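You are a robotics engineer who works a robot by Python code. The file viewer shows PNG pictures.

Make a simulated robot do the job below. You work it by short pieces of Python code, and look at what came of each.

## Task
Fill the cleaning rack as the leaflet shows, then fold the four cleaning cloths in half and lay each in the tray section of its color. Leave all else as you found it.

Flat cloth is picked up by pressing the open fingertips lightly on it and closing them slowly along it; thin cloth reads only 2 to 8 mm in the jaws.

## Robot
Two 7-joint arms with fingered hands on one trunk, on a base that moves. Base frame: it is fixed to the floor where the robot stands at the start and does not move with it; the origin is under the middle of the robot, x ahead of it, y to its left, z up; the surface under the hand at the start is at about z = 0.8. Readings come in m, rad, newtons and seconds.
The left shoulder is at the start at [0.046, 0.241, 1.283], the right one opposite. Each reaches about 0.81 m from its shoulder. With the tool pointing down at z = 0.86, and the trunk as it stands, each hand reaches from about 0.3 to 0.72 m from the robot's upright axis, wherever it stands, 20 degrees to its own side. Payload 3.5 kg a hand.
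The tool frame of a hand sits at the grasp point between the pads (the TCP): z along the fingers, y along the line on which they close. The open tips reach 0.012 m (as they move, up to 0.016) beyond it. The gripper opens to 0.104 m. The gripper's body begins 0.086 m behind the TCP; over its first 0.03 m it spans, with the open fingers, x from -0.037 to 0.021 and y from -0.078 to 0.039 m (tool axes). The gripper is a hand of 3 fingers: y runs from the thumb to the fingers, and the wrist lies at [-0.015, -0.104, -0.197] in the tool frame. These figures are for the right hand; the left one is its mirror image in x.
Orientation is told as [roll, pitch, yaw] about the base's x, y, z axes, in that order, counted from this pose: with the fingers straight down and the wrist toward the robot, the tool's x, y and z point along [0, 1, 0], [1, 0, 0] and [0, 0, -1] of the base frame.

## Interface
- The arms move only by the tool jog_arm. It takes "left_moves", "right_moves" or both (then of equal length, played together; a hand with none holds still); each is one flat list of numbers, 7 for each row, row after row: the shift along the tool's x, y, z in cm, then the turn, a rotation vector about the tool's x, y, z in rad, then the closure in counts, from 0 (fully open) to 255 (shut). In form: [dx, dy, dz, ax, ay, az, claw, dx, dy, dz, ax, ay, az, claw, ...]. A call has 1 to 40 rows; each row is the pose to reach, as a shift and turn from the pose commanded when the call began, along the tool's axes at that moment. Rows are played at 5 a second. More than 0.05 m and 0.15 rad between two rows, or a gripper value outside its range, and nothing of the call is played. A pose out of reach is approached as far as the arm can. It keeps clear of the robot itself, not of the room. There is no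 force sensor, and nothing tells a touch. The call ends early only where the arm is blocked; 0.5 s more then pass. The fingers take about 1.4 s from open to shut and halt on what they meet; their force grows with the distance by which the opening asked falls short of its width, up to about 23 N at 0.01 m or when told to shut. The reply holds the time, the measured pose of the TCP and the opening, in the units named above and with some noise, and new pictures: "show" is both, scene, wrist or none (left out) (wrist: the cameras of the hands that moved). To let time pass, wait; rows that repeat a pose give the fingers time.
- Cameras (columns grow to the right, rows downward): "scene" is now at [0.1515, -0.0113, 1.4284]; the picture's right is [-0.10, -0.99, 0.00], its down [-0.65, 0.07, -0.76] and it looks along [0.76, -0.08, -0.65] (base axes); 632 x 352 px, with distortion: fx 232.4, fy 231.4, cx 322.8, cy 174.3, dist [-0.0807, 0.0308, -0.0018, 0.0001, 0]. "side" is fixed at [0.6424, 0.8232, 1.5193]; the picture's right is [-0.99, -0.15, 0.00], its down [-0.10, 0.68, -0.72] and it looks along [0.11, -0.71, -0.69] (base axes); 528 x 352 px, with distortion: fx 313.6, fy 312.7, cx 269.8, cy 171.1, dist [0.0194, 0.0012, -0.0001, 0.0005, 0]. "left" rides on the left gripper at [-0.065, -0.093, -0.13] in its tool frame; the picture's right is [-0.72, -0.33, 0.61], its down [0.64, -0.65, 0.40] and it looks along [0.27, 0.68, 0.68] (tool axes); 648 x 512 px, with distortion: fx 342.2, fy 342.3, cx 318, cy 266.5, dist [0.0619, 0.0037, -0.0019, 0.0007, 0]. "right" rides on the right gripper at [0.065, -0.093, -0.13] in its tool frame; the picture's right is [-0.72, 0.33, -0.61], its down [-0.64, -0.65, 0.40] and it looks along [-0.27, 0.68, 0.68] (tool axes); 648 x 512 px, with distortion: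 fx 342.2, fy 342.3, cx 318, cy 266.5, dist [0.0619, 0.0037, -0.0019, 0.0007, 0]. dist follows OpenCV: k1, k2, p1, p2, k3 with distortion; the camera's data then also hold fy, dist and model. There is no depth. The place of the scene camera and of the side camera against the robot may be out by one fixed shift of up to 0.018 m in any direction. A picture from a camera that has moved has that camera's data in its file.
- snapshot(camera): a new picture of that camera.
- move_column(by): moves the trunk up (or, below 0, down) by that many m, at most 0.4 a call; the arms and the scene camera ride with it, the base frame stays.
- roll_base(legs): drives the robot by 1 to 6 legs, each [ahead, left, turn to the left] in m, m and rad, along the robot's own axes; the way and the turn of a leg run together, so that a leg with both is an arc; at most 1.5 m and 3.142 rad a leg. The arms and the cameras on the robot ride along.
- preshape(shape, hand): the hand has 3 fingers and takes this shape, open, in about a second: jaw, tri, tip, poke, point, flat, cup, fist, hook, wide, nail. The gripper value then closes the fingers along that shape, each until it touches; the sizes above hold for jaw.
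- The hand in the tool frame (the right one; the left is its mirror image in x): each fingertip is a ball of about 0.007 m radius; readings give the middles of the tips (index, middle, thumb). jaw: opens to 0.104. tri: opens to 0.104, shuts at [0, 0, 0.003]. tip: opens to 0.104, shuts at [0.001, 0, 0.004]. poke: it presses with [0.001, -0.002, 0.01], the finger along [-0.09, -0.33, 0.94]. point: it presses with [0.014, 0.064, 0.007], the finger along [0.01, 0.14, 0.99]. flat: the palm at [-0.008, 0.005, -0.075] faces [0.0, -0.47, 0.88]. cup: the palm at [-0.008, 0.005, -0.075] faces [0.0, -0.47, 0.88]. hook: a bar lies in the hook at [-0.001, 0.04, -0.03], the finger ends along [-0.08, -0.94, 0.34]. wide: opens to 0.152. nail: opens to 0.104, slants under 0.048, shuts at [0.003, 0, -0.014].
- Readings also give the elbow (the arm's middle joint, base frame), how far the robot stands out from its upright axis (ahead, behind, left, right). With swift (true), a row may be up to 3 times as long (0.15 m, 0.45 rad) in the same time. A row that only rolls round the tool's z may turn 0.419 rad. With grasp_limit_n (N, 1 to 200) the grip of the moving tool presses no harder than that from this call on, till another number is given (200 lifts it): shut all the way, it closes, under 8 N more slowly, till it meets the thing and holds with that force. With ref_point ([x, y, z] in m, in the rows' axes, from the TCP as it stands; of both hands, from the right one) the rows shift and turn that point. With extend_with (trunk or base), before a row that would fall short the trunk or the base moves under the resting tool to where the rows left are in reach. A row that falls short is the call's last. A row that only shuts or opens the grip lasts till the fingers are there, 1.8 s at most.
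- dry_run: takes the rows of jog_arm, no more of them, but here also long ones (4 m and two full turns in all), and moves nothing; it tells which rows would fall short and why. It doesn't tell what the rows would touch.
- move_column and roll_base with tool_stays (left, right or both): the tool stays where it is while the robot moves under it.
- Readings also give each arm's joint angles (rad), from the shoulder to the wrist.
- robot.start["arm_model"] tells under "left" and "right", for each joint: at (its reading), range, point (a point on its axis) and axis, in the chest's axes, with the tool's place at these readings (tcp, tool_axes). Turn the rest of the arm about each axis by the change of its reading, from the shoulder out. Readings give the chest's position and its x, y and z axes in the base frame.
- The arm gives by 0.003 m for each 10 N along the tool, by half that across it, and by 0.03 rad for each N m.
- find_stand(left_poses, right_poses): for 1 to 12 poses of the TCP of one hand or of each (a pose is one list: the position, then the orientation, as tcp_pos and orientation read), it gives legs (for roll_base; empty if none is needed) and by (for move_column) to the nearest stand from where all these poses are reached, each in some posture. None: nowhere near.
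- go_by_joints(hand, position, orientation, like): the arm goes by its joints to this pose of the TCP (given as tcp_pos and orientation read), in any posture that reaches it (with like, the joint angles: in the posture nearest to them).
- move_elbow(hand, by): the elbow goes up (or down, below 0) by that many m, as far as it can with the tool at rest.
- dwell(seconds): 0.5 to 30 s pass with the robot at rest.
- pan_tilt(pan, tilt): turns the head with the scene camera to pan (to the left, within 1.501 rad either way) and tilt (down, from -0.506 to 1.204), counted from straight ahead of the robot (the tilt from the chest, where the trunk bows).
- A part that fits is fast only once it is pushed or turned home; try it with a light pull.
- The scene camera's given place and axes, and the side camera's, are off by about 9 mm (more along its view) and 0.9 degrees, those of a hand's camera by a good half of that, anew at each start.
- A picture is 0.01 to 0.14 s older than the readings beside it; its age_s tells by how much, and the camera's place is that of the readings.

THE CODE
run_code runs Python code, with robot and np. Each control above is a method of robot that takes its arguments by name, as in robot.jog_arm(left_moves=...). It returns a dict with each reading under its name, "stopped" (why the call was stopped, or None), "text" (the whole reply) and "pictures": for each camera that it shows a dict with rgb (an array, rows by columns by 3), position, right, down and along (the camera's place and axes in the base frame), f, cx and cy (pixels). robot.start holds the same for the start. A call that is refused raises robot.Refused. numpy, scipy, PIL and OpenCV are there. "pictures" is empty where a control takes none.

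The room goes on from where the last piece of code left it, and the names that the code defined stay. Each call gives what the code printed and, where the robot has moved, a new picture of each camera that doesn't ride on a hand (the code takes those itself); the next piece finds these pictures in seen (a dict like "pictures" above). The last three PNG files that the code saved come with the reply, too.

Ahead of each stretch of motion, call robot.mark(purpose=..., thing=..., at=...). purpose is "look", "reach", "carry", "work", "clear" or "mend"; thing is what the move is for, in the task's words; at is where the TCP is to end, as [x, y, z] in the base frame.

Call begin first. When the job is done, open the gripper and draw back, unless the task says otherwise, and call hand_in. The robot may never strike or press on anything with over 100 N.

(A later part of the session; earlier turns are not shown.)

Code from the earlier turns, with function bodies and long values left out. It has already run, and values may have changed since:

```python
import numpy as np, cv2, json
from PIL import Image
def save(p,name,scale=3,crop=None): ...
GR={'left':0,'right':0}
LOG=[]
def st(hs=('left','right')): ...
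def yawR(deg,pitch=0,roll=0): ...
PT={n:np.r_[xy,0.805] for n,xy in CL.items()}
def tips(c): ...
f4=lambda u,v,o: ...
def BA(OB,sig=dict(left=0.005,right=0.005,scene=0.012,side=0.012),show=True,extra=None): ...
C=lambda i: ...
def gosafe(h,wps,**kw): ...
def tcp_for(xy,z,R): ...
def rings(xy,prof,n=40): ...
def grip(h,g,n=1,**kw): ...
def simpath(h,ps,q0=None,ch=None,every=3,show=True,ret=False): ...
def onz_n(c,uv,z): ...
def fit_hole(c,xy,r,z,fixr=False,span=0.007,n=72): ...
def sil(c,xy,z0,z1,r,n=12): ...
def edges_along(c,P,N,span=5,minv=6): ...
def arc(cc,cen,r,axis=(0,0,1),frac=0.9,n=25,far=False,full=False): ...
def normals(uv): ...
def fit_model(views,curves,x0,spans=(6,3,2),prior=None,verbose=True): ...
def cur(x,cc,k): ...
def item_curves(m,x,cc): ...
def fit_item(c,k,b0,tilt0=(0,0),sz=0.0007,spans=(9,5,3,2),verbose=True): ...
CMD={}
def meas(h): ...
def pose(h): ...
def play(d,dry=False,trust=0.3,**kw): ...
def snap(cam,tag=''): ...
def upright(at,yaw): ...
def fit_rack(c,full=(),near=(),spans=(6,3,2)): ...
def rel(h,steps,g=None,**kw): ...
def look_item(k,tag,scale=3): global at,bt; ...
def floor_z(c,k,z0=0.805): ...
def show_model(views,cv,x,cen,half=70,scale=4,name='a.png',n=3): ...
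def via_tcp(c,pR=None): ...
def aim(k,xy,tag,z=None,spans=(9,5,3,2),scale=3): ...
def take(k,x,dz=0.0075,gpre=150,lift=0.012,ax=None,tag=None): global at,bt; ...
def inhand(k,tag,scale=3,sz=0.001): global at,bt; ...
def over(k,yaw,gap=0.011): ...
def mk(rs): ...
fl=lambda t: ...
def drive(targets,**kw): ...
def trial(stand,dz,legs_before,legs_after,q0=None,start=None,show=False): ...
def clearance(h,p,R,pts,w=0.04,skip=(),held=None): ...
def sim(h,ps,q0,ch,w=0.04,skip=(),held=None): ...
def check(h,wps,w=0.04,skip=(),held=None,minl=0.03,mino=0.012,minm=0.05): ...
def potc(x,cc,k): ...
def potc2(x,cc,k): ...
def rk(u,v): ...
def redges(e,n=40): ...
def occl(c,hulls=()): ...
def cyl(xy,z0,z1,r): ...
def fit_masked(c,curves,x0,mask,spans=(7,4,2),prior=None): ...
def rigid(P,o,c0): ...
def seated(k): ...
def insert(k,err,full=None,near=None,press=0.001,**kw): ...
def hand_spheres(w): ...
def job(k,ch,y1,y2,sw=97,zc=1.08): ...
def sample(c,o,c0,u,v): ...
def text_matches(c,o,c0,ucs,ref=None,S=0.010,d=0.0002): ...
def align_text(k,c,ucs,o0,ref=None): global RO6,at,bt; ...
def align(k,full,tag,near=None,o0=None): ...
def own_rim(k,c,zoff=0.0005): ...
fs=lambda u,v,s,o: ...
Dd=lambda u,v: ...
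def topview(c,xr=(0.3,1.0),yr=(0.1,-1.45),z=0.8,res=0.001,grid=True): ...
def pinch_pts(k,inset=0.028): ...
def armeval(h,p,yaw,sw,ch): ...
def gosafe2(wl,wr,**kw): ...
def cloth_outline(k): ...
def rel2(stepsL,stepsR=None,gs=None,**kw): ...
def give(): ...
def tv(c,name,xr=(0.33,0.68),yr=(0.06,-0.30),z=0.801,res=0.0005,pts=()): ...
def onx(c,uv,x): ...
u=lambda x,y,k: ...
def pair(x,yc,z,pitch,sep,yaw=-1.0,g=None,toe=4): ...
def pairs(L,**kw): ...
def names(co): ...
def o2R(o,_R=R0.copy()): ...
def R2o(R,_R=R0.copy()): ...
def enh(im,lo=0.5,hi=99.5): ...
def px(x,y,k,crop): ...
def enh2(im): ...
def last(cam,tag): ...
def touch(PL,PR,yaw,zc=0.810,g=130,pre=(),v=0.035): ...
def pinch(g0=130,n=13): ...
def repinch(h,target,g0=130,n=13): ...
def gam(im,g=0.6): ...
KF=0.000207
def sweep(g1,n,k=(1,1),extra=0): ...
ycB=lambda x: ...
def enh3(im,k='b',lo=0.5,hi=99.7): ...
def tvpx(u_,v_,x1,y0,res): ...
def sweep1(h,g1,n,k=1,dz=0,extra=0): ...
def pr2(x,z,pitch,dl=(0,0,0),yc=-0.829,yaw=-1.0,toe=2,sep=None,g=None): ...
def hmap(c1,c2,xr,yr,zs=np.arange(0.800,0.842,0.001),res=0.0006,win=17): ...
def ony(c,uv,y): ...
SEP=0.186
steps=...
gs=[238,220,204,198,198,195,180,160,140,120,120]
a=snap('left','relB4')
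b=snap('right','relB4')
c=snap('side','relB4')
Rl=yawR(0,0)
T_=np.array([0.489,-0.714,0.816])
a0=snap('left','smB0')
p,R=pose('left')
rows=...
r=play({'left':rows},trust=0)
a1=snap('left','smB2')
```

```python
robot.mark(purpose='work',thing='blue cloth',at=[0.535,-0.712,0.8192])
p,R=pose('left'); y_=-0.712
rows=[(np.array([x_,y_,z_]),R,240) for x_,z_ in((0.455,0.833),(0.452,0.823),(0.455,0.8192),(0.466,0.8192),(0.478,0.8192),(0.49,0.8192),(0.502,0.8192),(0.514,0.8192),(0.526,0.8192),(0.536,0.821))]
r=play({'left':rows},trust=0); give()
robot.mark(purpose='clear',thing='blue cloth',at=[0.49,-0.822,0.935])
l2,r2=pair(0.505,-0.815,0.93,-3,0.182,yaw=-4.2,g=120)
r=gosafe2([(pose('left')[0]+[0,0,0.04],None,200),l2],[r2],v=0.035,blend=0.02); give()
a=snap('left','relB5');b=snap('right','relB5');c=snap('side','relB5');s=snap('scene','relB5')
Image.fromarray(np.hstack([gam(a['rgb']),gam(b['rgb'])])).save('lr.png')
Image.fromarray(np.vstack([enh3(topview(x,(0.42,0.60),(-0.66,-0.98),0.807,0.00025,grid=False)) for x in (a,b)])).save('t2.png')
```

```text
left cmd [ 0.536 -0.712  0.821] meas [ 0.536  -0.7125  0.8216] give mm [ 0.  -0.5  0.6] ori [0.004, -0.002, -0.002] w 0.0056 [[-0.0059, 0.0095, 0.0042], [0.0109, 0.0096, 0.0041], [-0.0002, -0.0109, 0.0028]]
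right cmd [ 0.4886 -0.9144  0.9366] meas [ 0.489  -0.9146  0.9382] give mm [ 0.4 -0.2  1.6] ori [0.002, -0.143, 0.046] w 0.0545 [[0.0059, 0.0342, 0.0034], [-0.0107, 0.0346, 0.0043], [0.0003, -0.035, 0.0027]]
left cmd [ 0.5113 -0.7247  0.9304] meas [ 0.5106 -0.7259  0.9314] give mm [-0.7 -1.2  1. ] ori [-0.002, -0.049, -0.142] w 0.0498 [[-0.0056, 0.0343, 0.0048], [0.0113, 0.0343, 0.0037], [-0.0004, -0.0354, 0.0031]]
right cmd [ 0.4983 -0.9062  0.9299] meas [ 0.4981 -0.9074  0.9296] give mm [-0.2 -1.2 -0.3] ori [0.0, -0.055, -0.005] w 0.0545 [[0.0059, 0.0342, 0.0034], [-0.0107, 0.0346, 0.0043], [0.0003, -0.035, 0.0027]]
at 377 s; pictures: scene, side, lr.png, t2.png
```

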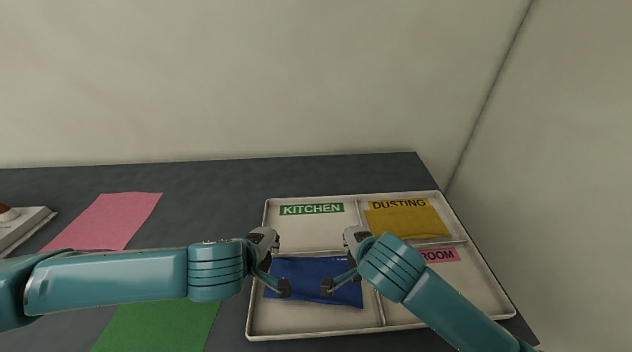

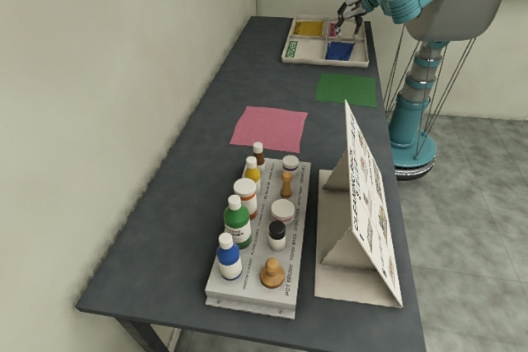

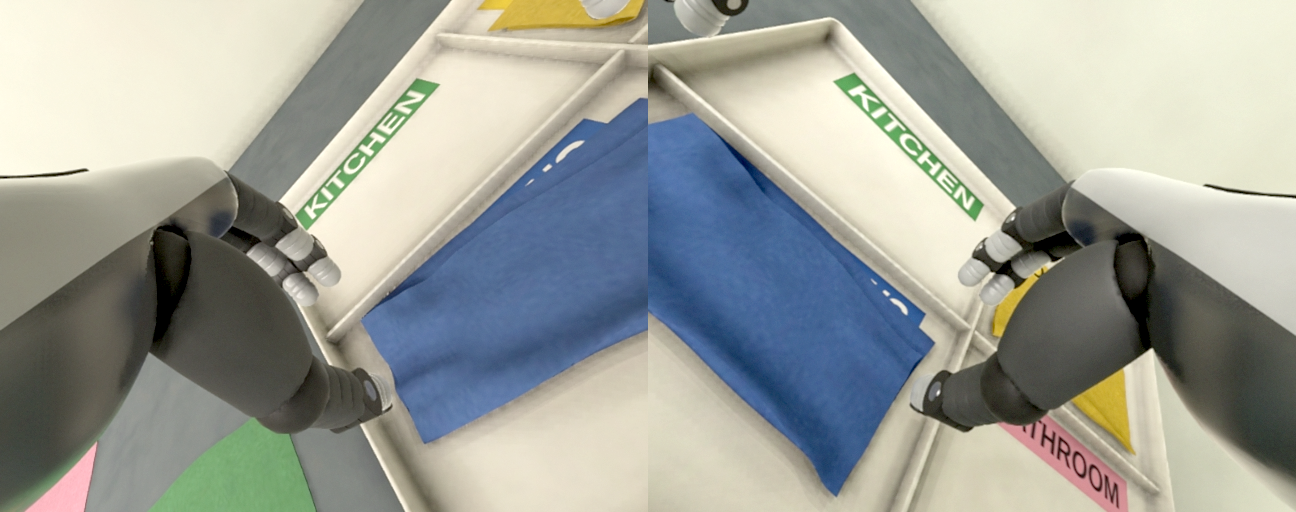

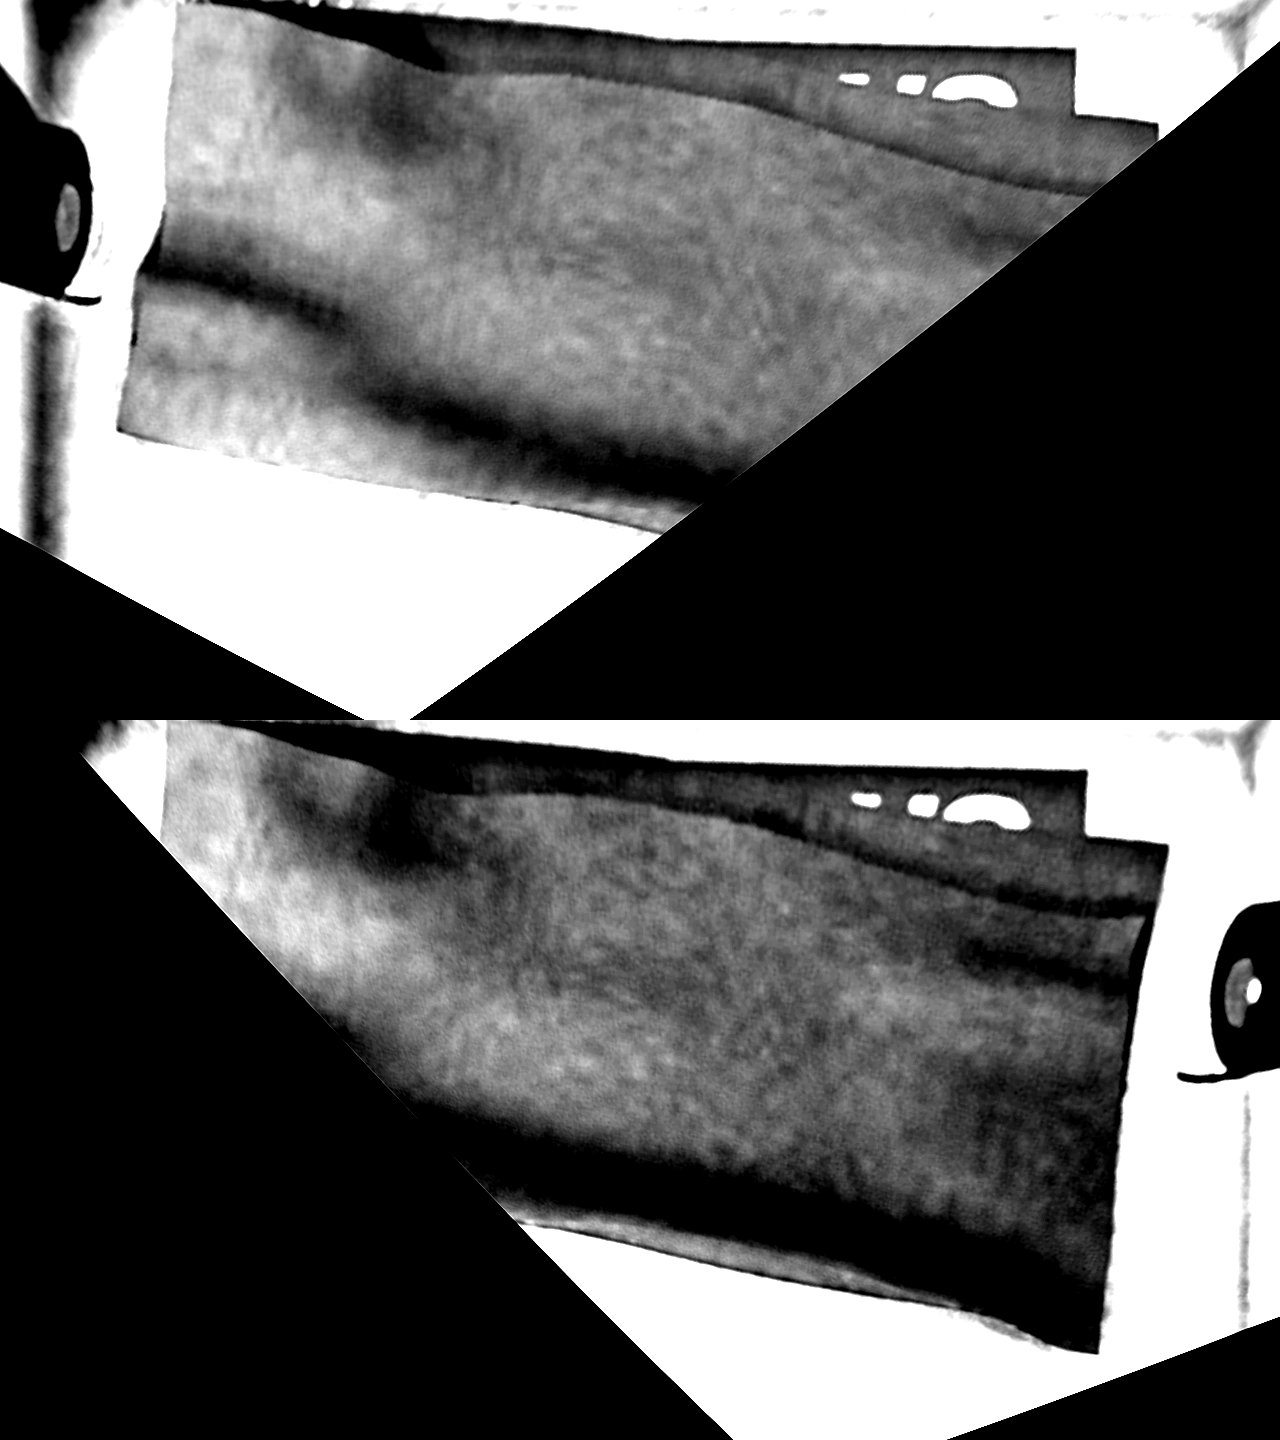

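```python
robot.mark(purpose='mend',thing='blue cloth',at=[0.484,-0.722,0.816])
Rl=yawR(-5,0); T_=np.array([0.526,-0.724,0.8158])
r=gosafe('left',[(T_+[0,0,0.05],Rl,190),(T_+[0,0,0.011],Rl,190)],v=0.03,blend=0.02)
rows=[(T_+[0,0,z],Rl,190) for z in(0.004,0)]+[(T_+[-0.043*(i+1)/6,0.001*(i+1)/6,0],Rl,190) for i in range(6)]
r=play({'left':rows},trust=0); give()
robot.mark(purpose='clear',thing='blue cloth',at=[0.511,-0.725,0.93])
r=gosafe('left',[(pose('left')[0]+[0,0,0.045],None,175),l2],v=0.035,blend=0.02); give()
a=snap('left','relB6');b=snap('right','relB6');c=snap('side','relB6');s=snap('scene','relB6')
Image.fromarray(np.hstack([gam(a['rgb']),gam(b['rgb'])])).save('lr.png')
Image.fromarray(np.vstack([enh3(topview(x,(0.42,0.60),(-0.66,-0.98),0.807,0.00025,grid=False)) for x in (a,b)])).save('t2.png')
```

```text
left cmd [ 0.483  -0.723   0.8158] meas [ 0.4847 -0.7205  0.8176] give mm [1.7 2.5 1.8] ori [0.002, -0.004, -0.089] w 0.0268 [[-0.0065, 0.0201, 0.0038], [0.0111, 0.0208, 0.0037], [-0.0003, -0.0212, 0.0031]]
right cmd [ 0.4983 -0.9062  0.9299] meas [ 0.498  -0.9074  0.9297] give mm [-0.3 -1.2 -0.2] ori [0.0, -0.055, -0.005] w 0.0545 [[0.0059, 0.0342, 0.0034], [-0.0107, 0.0346, 0.0043], [0.0003, -0.035, 0.0027]]
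left cmd [ 0.512  -0.7239  0.9297] meas [ 0.5129 -0.7231  0.9289] give mm [ 0.9  0.8 -0.8] ori [0.005, -0.054, -0.145] w 0.053 [[-0.0062, 0.0338, 0.0045], [0.0112, 0.0335, 0.0036], [0.0003, -0.0346, 0.0031]]
right cmd [ 0.4983 -0.9062  0.9299] meas [ 0.4982 -0.9072  0.9297] give mm [-0.1 -1.  -0.2] ori [0.0, -0.055, -0.005] w 0.0545 [[0.0059, 0.0342, 0.0034], [-0.0107, 0.0346, 0.0043], [0.0003, -0.035, 0.0027]]
at 382 s; pictures: scene, side, lr.png, t2.png
```

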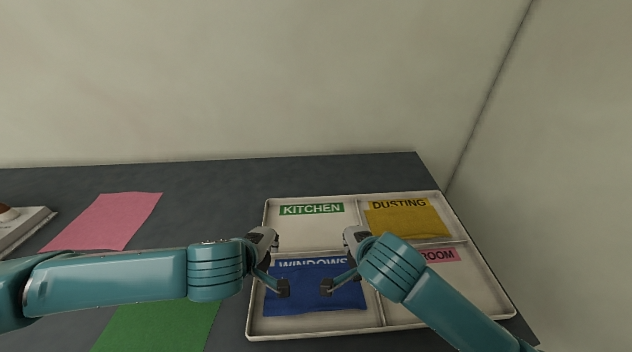

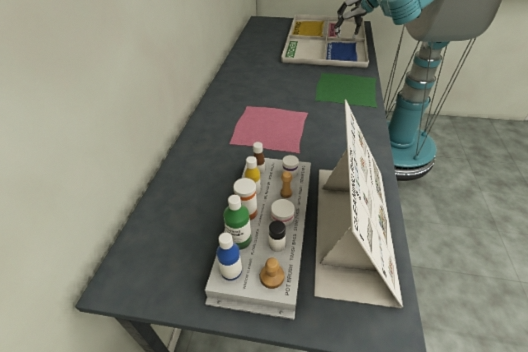

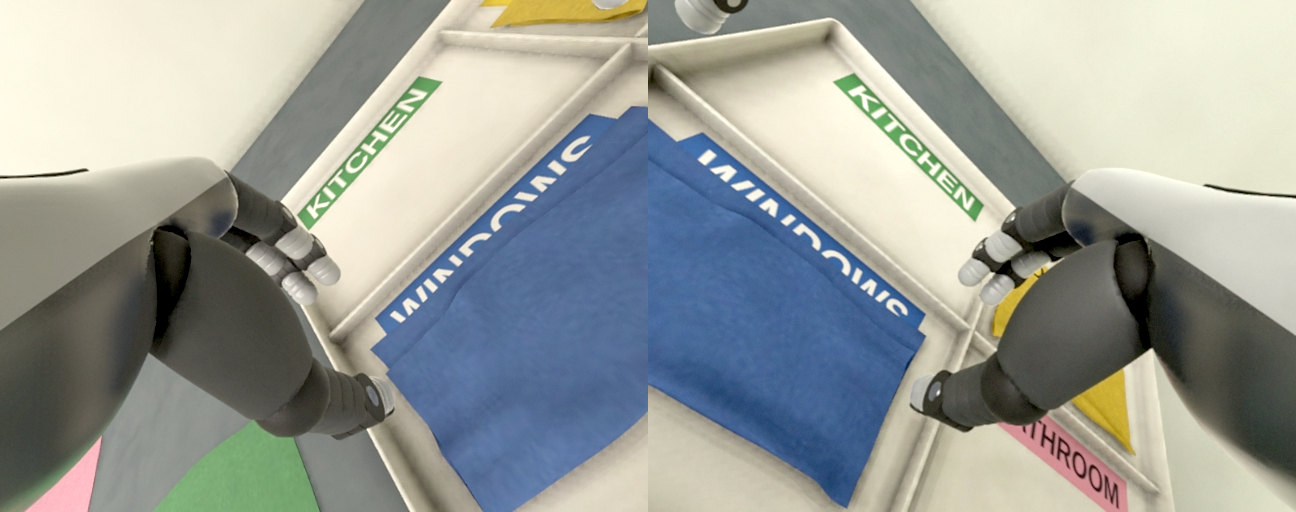

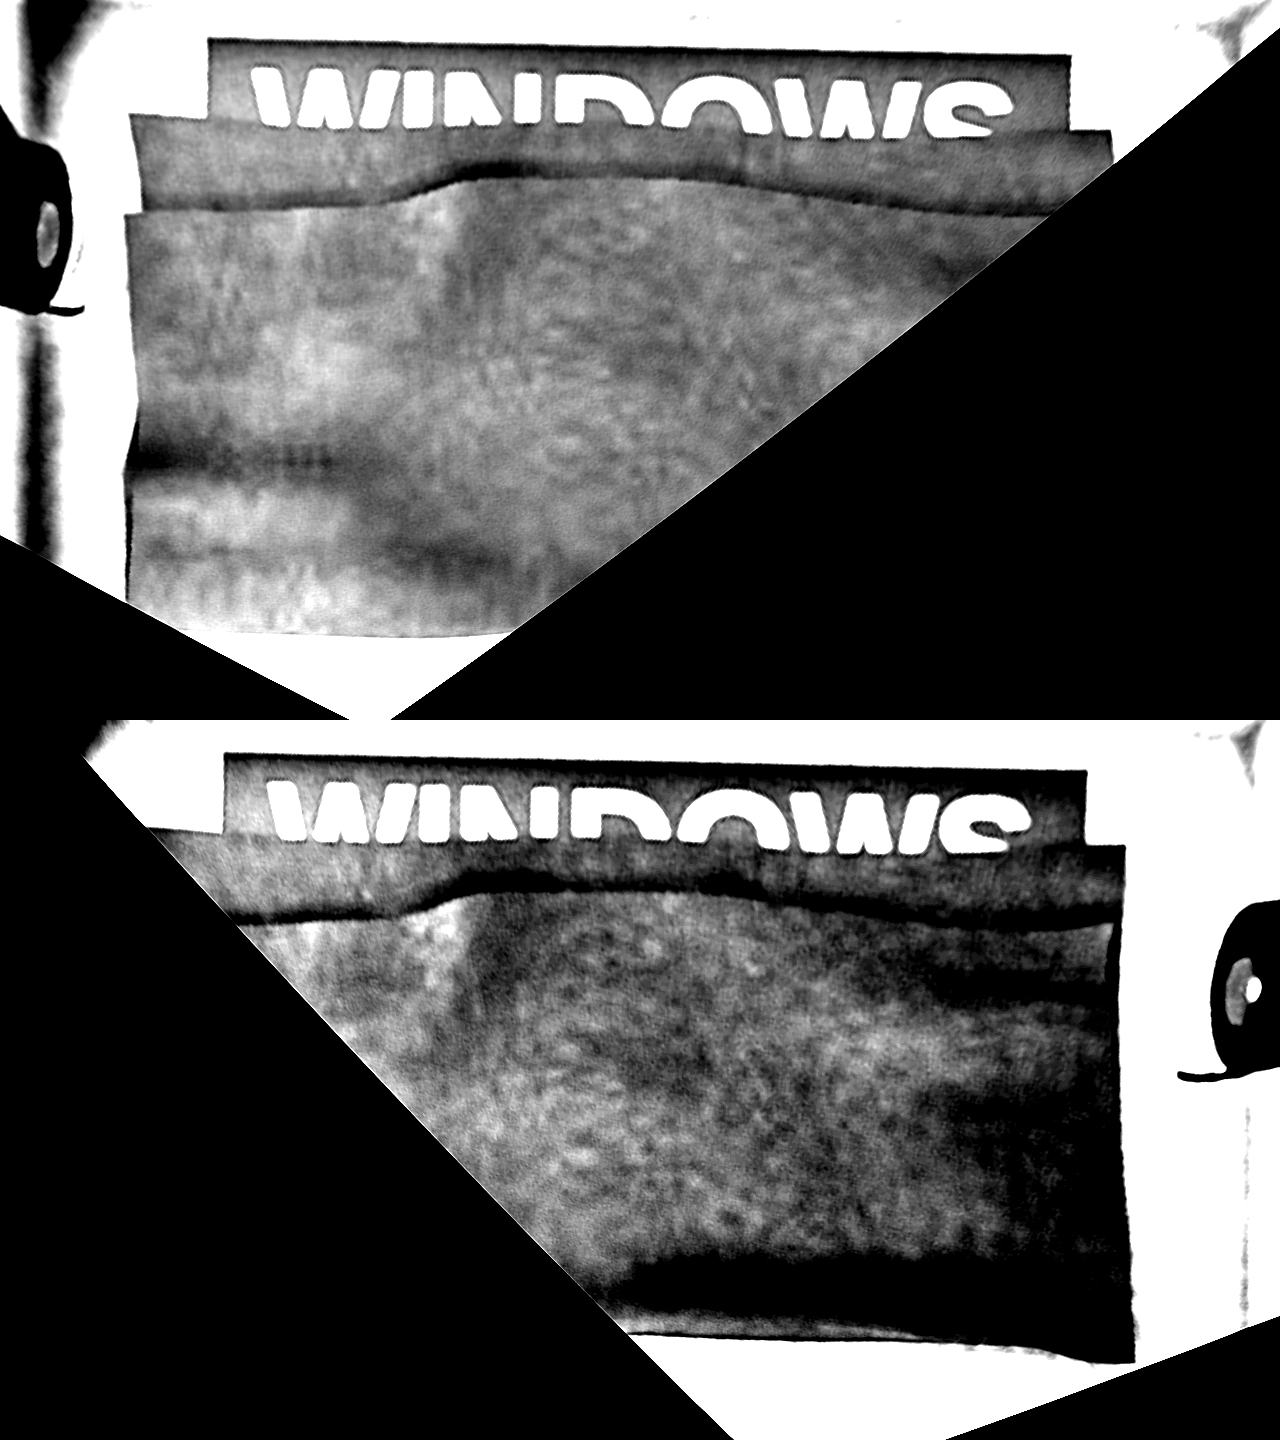

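```python
st()
Lg,Rg,ywg=pinch_pts('g',0.035); Pg=[PT['g'+k] for k in('FL','FR','NL','NR')]; print(Lg,Rg,ywg,np.round(Pg,4))
robot.mark(purpose='reach',thing='green cloth',at=[0.511,-0.455,0.81])
r=drive([(0.10,-0.452,0.0)]); print(r['stopped']); st()
a=snap('left','standG');b=snap('right','standG');s=snap('scene','standG');c=snap('side','standG')
ims=[tv(x,None,xr=(0.34,0.67),yr=(-0.29,-0.63),z=0.80,res=0.0007,pts=Pg) for x in (s,a,b,c)]
Image.fromarray(np.hstack(ims)).save('t1.png')
```

```text
left [0.5129, -0.7231, 0.9289] [0.005, -0.054, -0.145] w 0.053 elb [0.362, -0.4143, 1.1467] q [1.121, 0.646, -1.583, 2.145, 0.346, -1.414, 1.442]
right [0.4982, -0.9072, 0.9297] [0.0, -0.055, -0.005] w 0.0545 elb [0.2358, -1.1274, 1.0004] q [0.353, 0.3, -0.782, 2.168, -0.101, -1.662, 0.813]
base [0.0842, -0.8176, -0.002] chest [0.1163, -0.8154, 1.2802] [0.9971, -0.002, -0.076] t 381.9
[ 0.5042 -0.3641] [ 0.4911 -0.5439] -4.1652110138196 [[ 0.6327 -0.3388  0.799 ]
 [ 0.6142 -0.5893  0.7989]
 [ 0.3808 -0.3196  0.799 ]
 [ 0.363  -0.5684  0.799 ]]
None
left [0.5295, -0.3591, 0.9294] [0.005, -0.051, -0.149] w 0.0528 elb [0.3784, -0.0501, 1.1471] q [1.121, 0.644, -1.583, 2.143, 0.346, -1.414, 1.443]
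right [0.5166, -0.5423, 0.93] [-0.001, -0.057, -0.009] w 0.0545 elb [0.2532, -0.7592, 1.0021] q [0.353, 0.3, -0.782, 2.166, -0.101, -1.662, 0.815]
base [0.1084, -0.4486, -0.009] chest [0.1355, -0.4479, 1.2795] [0.9971, -0.0067, -0.0761] t 384.5
at 384 s; pictures: scene, side, t1.png
```

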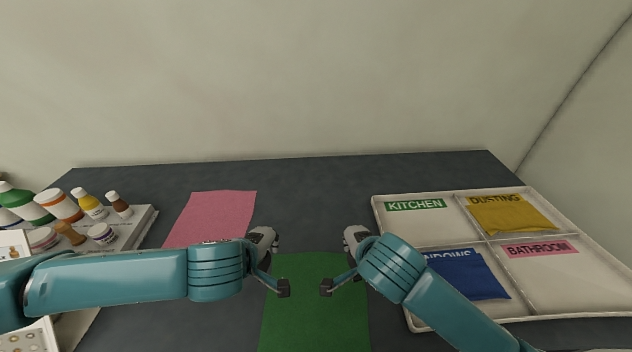

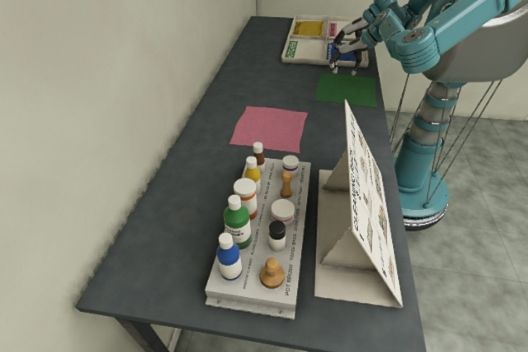

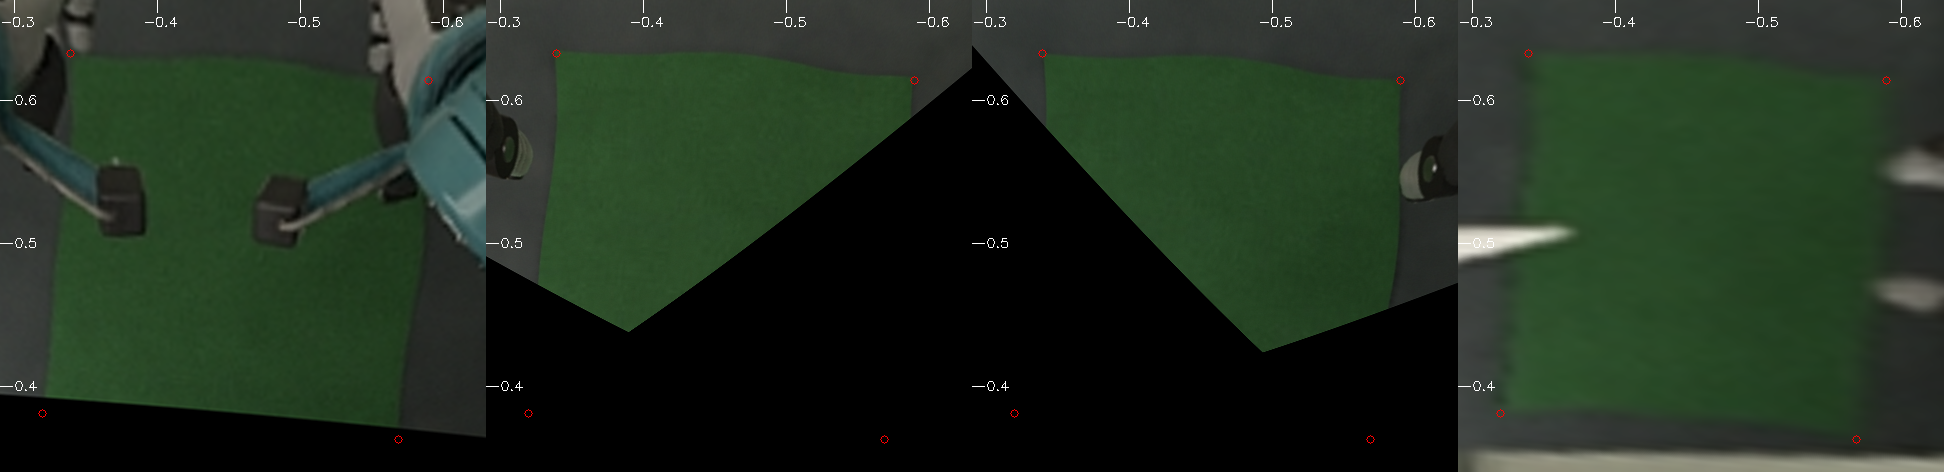

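```python
import inspect
st(); print(GR, CMD, KF, SEP, Lg, Rg)
cs=snap('scene','g0'); cl=snap('left','g0'); cr=snap('right','g0')
save(cs,'a.png',2)
im=np.hstack([cl['rgb'],cr['rgb']]); Image.fromarray(im).save('b.png')
pts=[PT['g'+s] for s in ('FL','FR','NL','NR')]
print(pts, Pg)
```

```text
left [0.5295, -0.3591, 0.9294] [0.005, -0.051, -0.149] w 0.0528 elb [0.3784, -0.0501, 1.1471] q [1.121, 0.644, -1.583, 2.143, 0.346, -1.414, 1.443]
right [0.5166, -0.5423, 0.93] [-0.001, -0.057, -0.009] w 0.0545 elb [0.2532, -0.7592, 1.0021] q [0.353, 0.3, -0.782, 2.166, -0.101, -1.662, 0.815]
base [0.1084, -0.4486, -0.009] chest [0.1355, -0.4479, 1.2795] [0.9971, -0.0067, -0.0761] t 384.5
{'left': 120.0, 'right': 120.0} {} 0.000207 0.186 [ 0.5042 -0.3641] [ 0.4911 -0.5439]
[array([ 0.6327, -0.3388,  0.799 ]), array([ 0.6142, -0.5893,  0.7989]), array([ 0.3808, -0.3196,  0.799 ]), array([ 0.363 , -0.5684,  0.799 ])] [array([ 0.6327, -0.3388,  0.799 ]), array([ 0.6142, -0.5893,  0.7989]), array([ 0.3808, -0.3196,  0.799 ]), array([ 0.363 , -0.5684,  0.799 ])]
at 384 s; pictures: a.png, b.png
```

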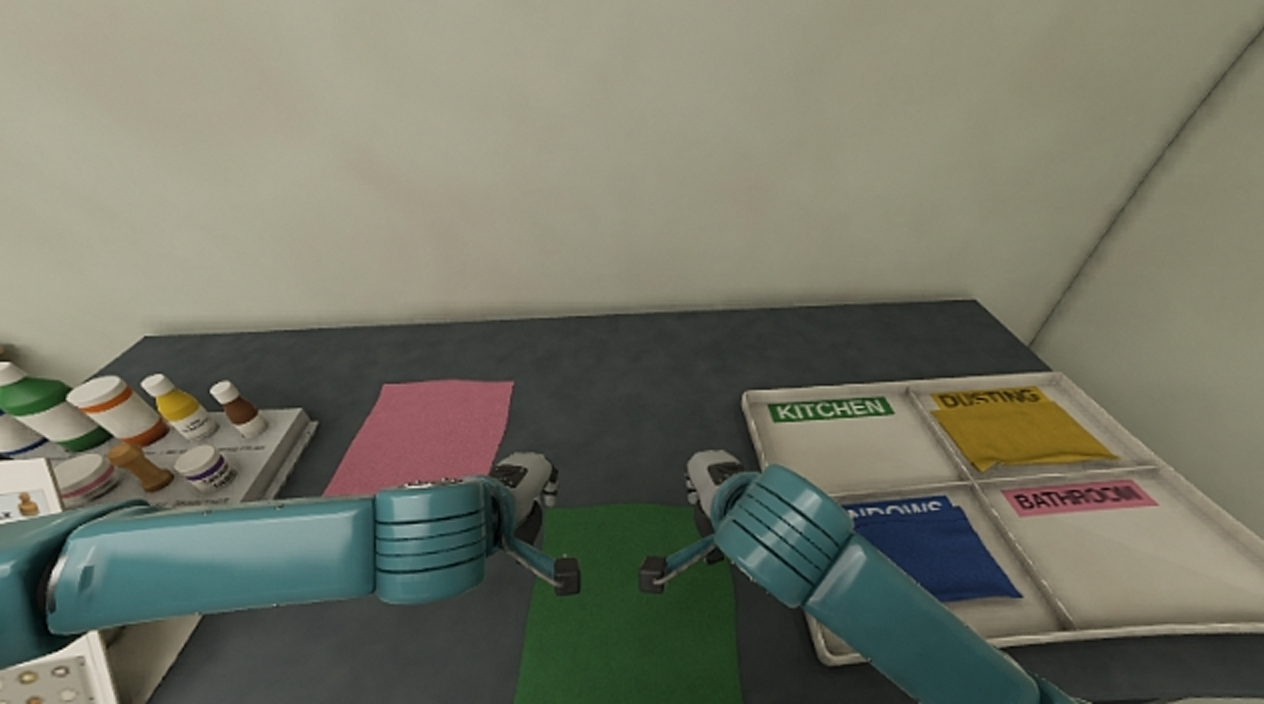

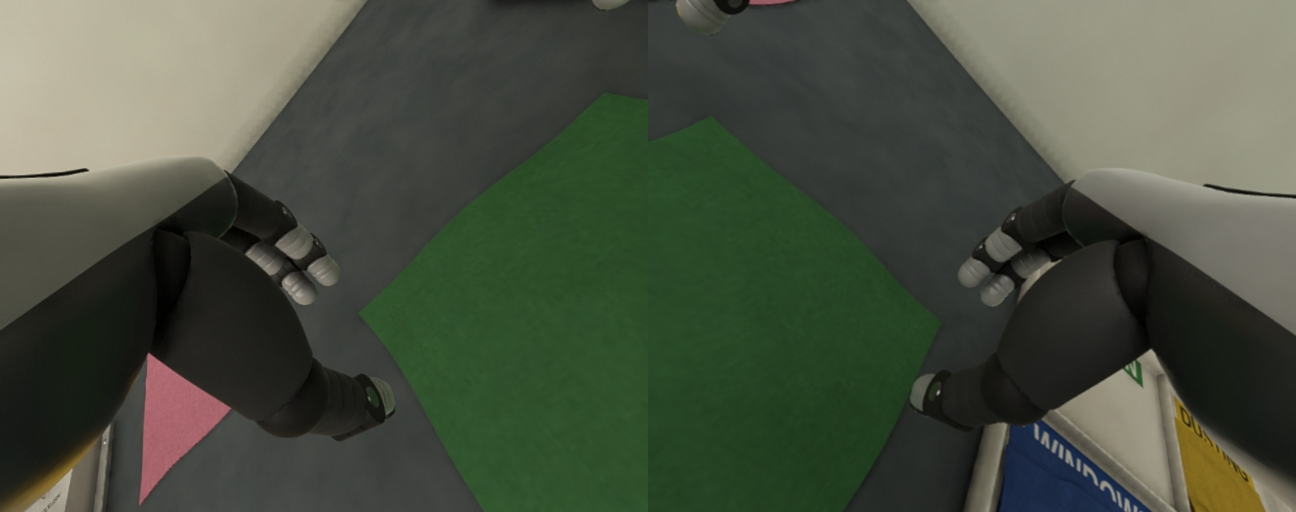

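```python
yawg=-4.2
fg=np.array([np.cos(np.radians(yawg)),np.sin(np.radians(yawg))])
PL=np.array([0.5041,-0.3655])+0.013*fg; PR=np.array([0.4908,-0.5485])+0.013*fg
def touch0(PL,PR,yaw,zc=0.8098,g=132,v=0.035,pitch=0):
    RL_,RR_=yawR(yaw-4,pitch),yawR(yaw+4,pitch)
    wl=[(np.r_[PL,0.865],RL_,g),(np.r_[PL,0.826],RL_,g)]; wr=[(np.r_[PR,0.865],RR_,g),(np.r_[PR,0.826],RR_,g)]
    gosafe2(wl,wr,v=v,blend=0.025)
    d={}
    for h,P_,R_ in(('left',PL,RL_),('right',PR,RR_)):
        pm,Rm=meas(h); CMD[h]=(0.5*(pose(h)[0]+pm),pose(h)[1])
        d[h]=[(np.r_[P_,z],R_,g) for z in(0.818,0.813,zc)]
    r=play(d,trust=0); give(); return r
robot.mark(purpose='reach',thing='green cloth',at=[float(PL[0]),float(PL[1]),0.81])
touch0(PL,PR,yawg)
cl=snap('left','g_touch'); cr=snap('right','g_touch')
Image.fromarray(np.hstack([cl['rgb'],cr['rgb']])).save('b.png')
print(tips(cl),tips(cr))
```

```text
left cmd [ 0.5171 -0.3665  0.8098] meas [ 0.5184 -0.3677  0.812 ] give mm [ 1.3 -1.2  2.2] ori [0.004, -0.005, -0.14] w 0.0506 [[-0.0067, 0.032, 0.0042], [0.0113, 0.0321, 0.0037], [-0.0005, -0.033, 0.0036]]
right cmd [ 0.5038 -0.5495  0.8098] meas [ 0.5036 -0.5494  0.8119] give mm [-0.2  0.1  2.1] ori [0.005, 0.0, -0.001] w 0.0507 [[0.0058, 0.0327, 0.0034], [-0.0113, 0.0321, 0.0038], [-0.0003, -0.0343, 0.0029]]
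[array([ 0.5492, -0.3788,  0.8079]), array([ 0.5518, -0.361 ,  0.8085]), array([ 0.4857, -0.3636,  0.8082])] [array([ 0.5363, -0.5436,  0.8085]), array([ 0.5357, -0.5607,  0.808 ]), array([ 0.4693, -0.5497,  0.809 ])]
at 388 s; pictures: scene, side, b.png
```

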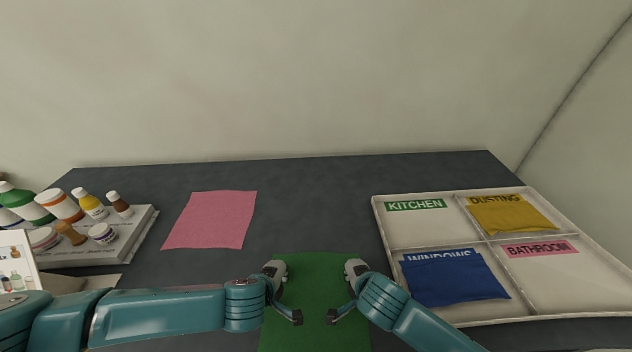

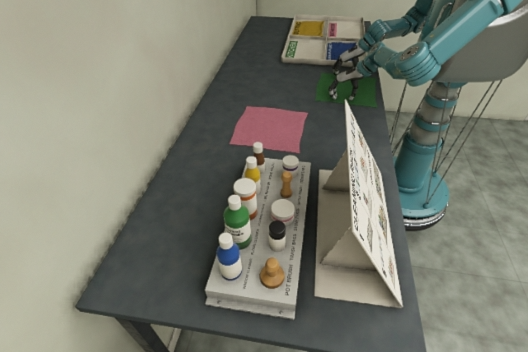

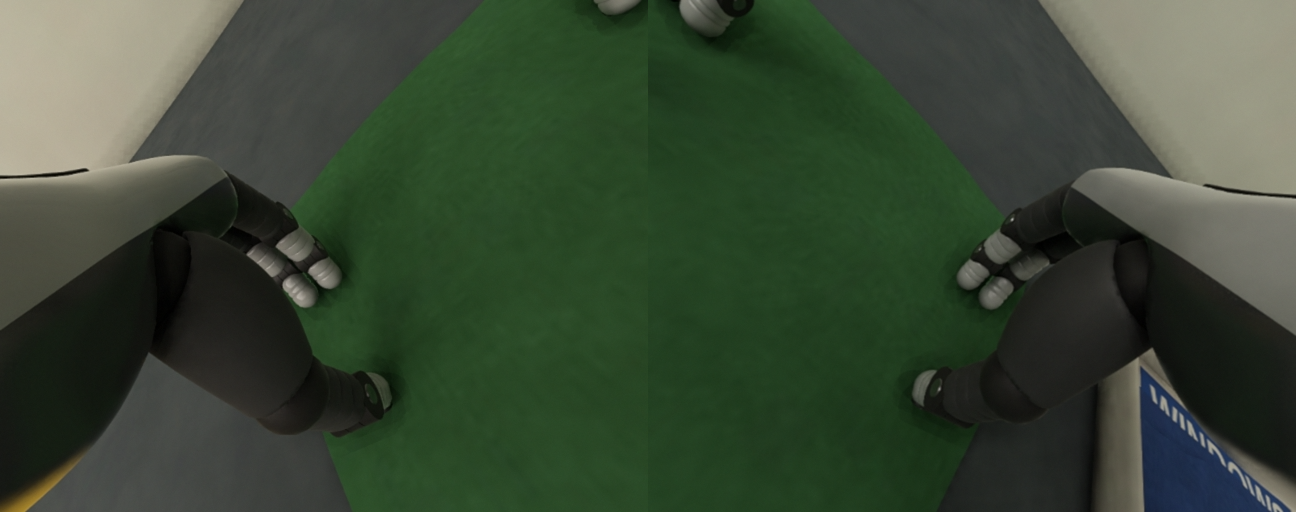

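```python
robot.mark(purpose='work',thing='green cloth',at=[0.535,-0.368,0.81])
def sweepz(g1,n,k=(0.7,0.7),dz=(0,0),extra=0):
    d={}
    for h,kk,z in zip(('left','right'),k,dz):
        p,R=pose(h); f=R[:,1].copy(); f[2]=0; f/=np.linalg.norm(f); g0=GR[h]
        d[h]=[(p+f*kk*KF*(min(g,250)-min(g0,250))+[0,0,z],R,g) for g in list(np.linspace(g0,g1,n+1)[1:])+[g1]*extra]
    return play(d,trust=0)
sweepz(176,5,dz=(-0.0006,-0.0006)); give()
cl=snap('left','g_c1'); cr=snap('right','g_c1')
Image.fromarray(gam(np.hstack([cl['rgb'],cr['rgb']]))).save('b.png')
```

```text
left cmd [ 0.5234 -0.3674  0.8092] meas [ 0.5245 -0.3696  0.8119] give mm [ 1.1 -2.2  2.7] ori [0.0, -0.005, -0.143] w 0.0327 [[-0.0055, 0.0248, 0.0031], [0.0102, 0.0217, 0.0034], [-0.0003, -0.0245, 0.0029]]
right cmd [ 0.5101 -0.5495  0.8092] meas [ 0.5099 -0.5493  0.8119] give mm [-0.2  0.2  2.7] ori [0.005, -0.002, -0.001] w 0.0225 [[0.0069, 0.0146, 0.0031], [-0.0108, 0.0174, 0.0031], [-0.0005, -0.0143, 0.0018]]
at 390 s; pictures: scene, side, b.png
```

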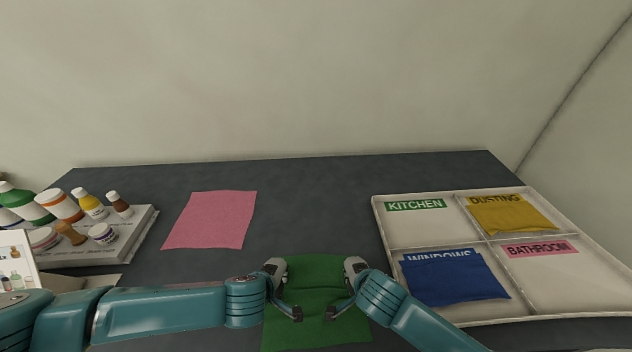

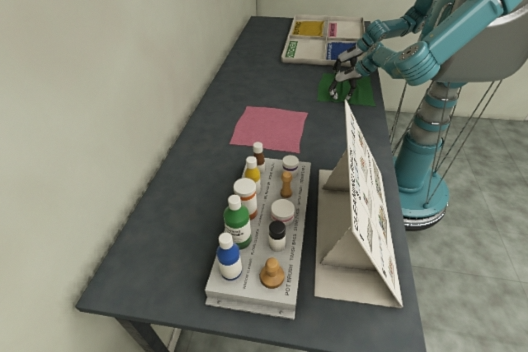

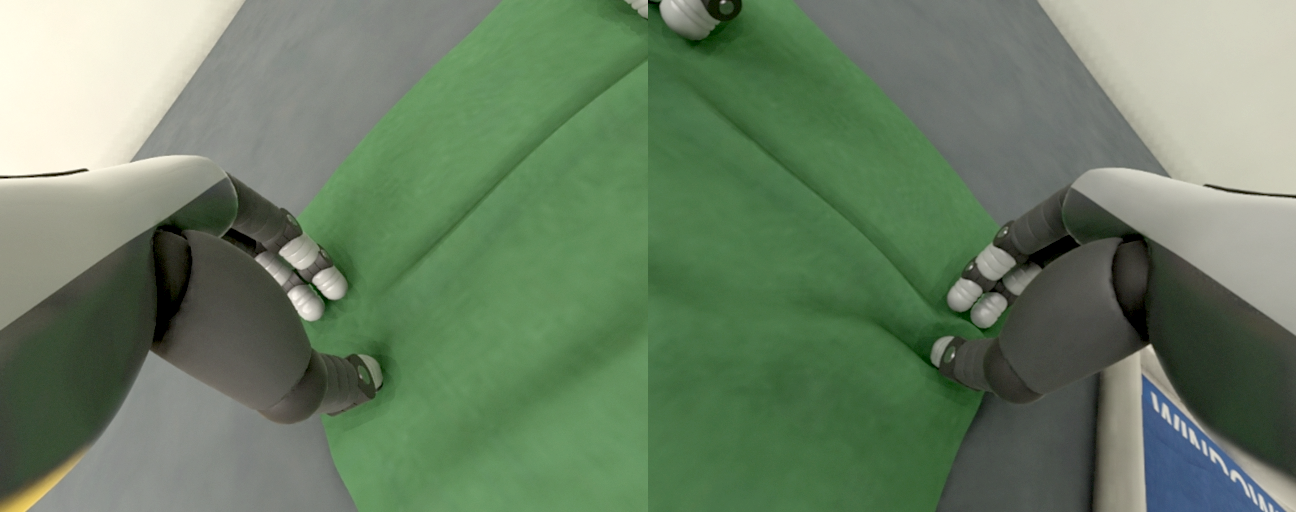

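```python
sweepz(222,5); give()
cl=snap('left','g_c2'); cr=snap('right','g_c2')
Image.fromarray(gam(np.hstack([cl['rgb'],cr['rgb']]))).save('b.png')
```

```text
left cmd [ 0.53   -0.3683  0.8092] meas [ 0.5313 -0.3712  0.8125] give mm [ 1.3 -2.9  3.3] ori [0.002, -0.005, -0.141] w 0.0102 [[-0.0061, 0.0129, 0.0034], [0.0109, 0.0132, 0.0042], [-0.0002, -0.0108, 0.0027]]
right cmd [ 0.5168 -0.5495  0.8092] meas [ 0.5159 -0.5482  0.8103] give mm [-0.9  1.3  1.1] ori [0.003, 0.004, 0.0] w 0.0138 [[0.0063, 0.0072, 0.0018], [-0.0112, 0.0111, 0.0021], [0.0014, -0.0065, -0.0003]]
at 392 s; pictures: scene, side, b.png
```

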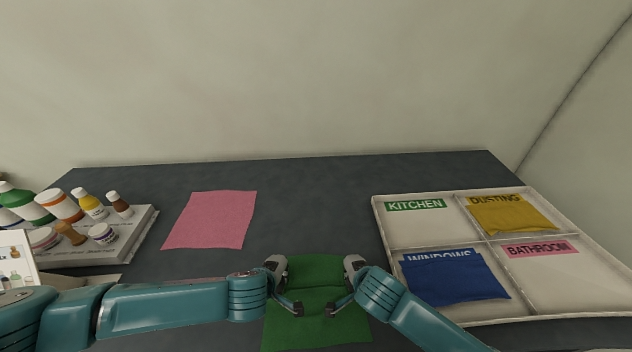

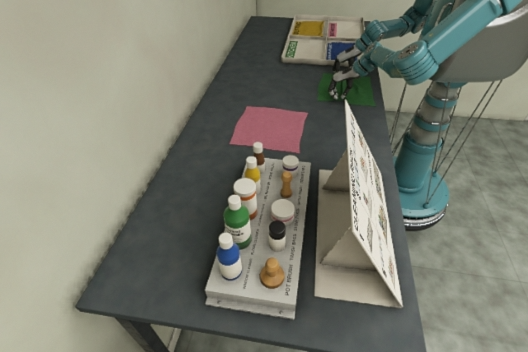

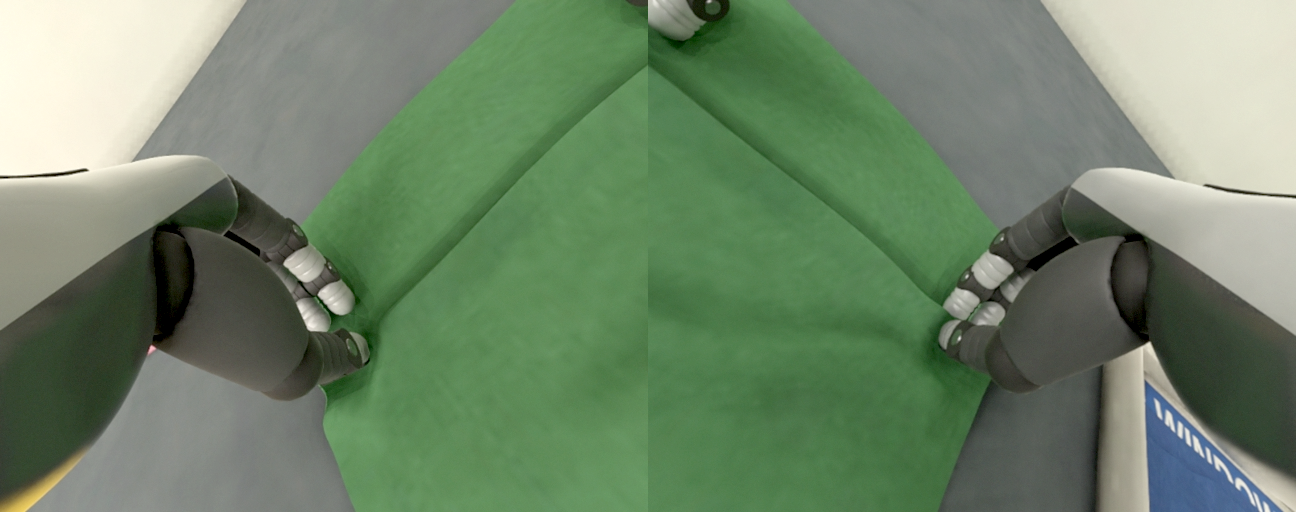

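```python
def zoomLR(cl,cr,name='b.png',s=4):
    a=cl['rgb'][230:470,250:490]; b=cr['rgb'][230:470,158:398]
    im=np.hstack([a,b]); im=cv2.resize(gam(im),None,fx=s,fy=s,interpolation=cv2.INTER_CUBIC); Image.fromarray(im).save(name)
zoomLR(cl,cr)
cs=snap('scene','g_c2'); save(gam(cs['rgb']),'a.png',7,crop=(230,235,400,352))
print(tips(cl),tips(cr))
```

```text
[array([ 0.5432, -0.379 ,  0.8092]), array([ 0.5459, -0.3623,  0.8084]), array([ 0.5206, -0.3699,  0.8097])] [array([ 0.5231, -0.5419,  0.8085]), array([ 0.527 , -0.5594,  0.8081]), array([ 0.5094, -0.5468,  0.8106])]
at 392 s; pictures: b.png, a.png
```

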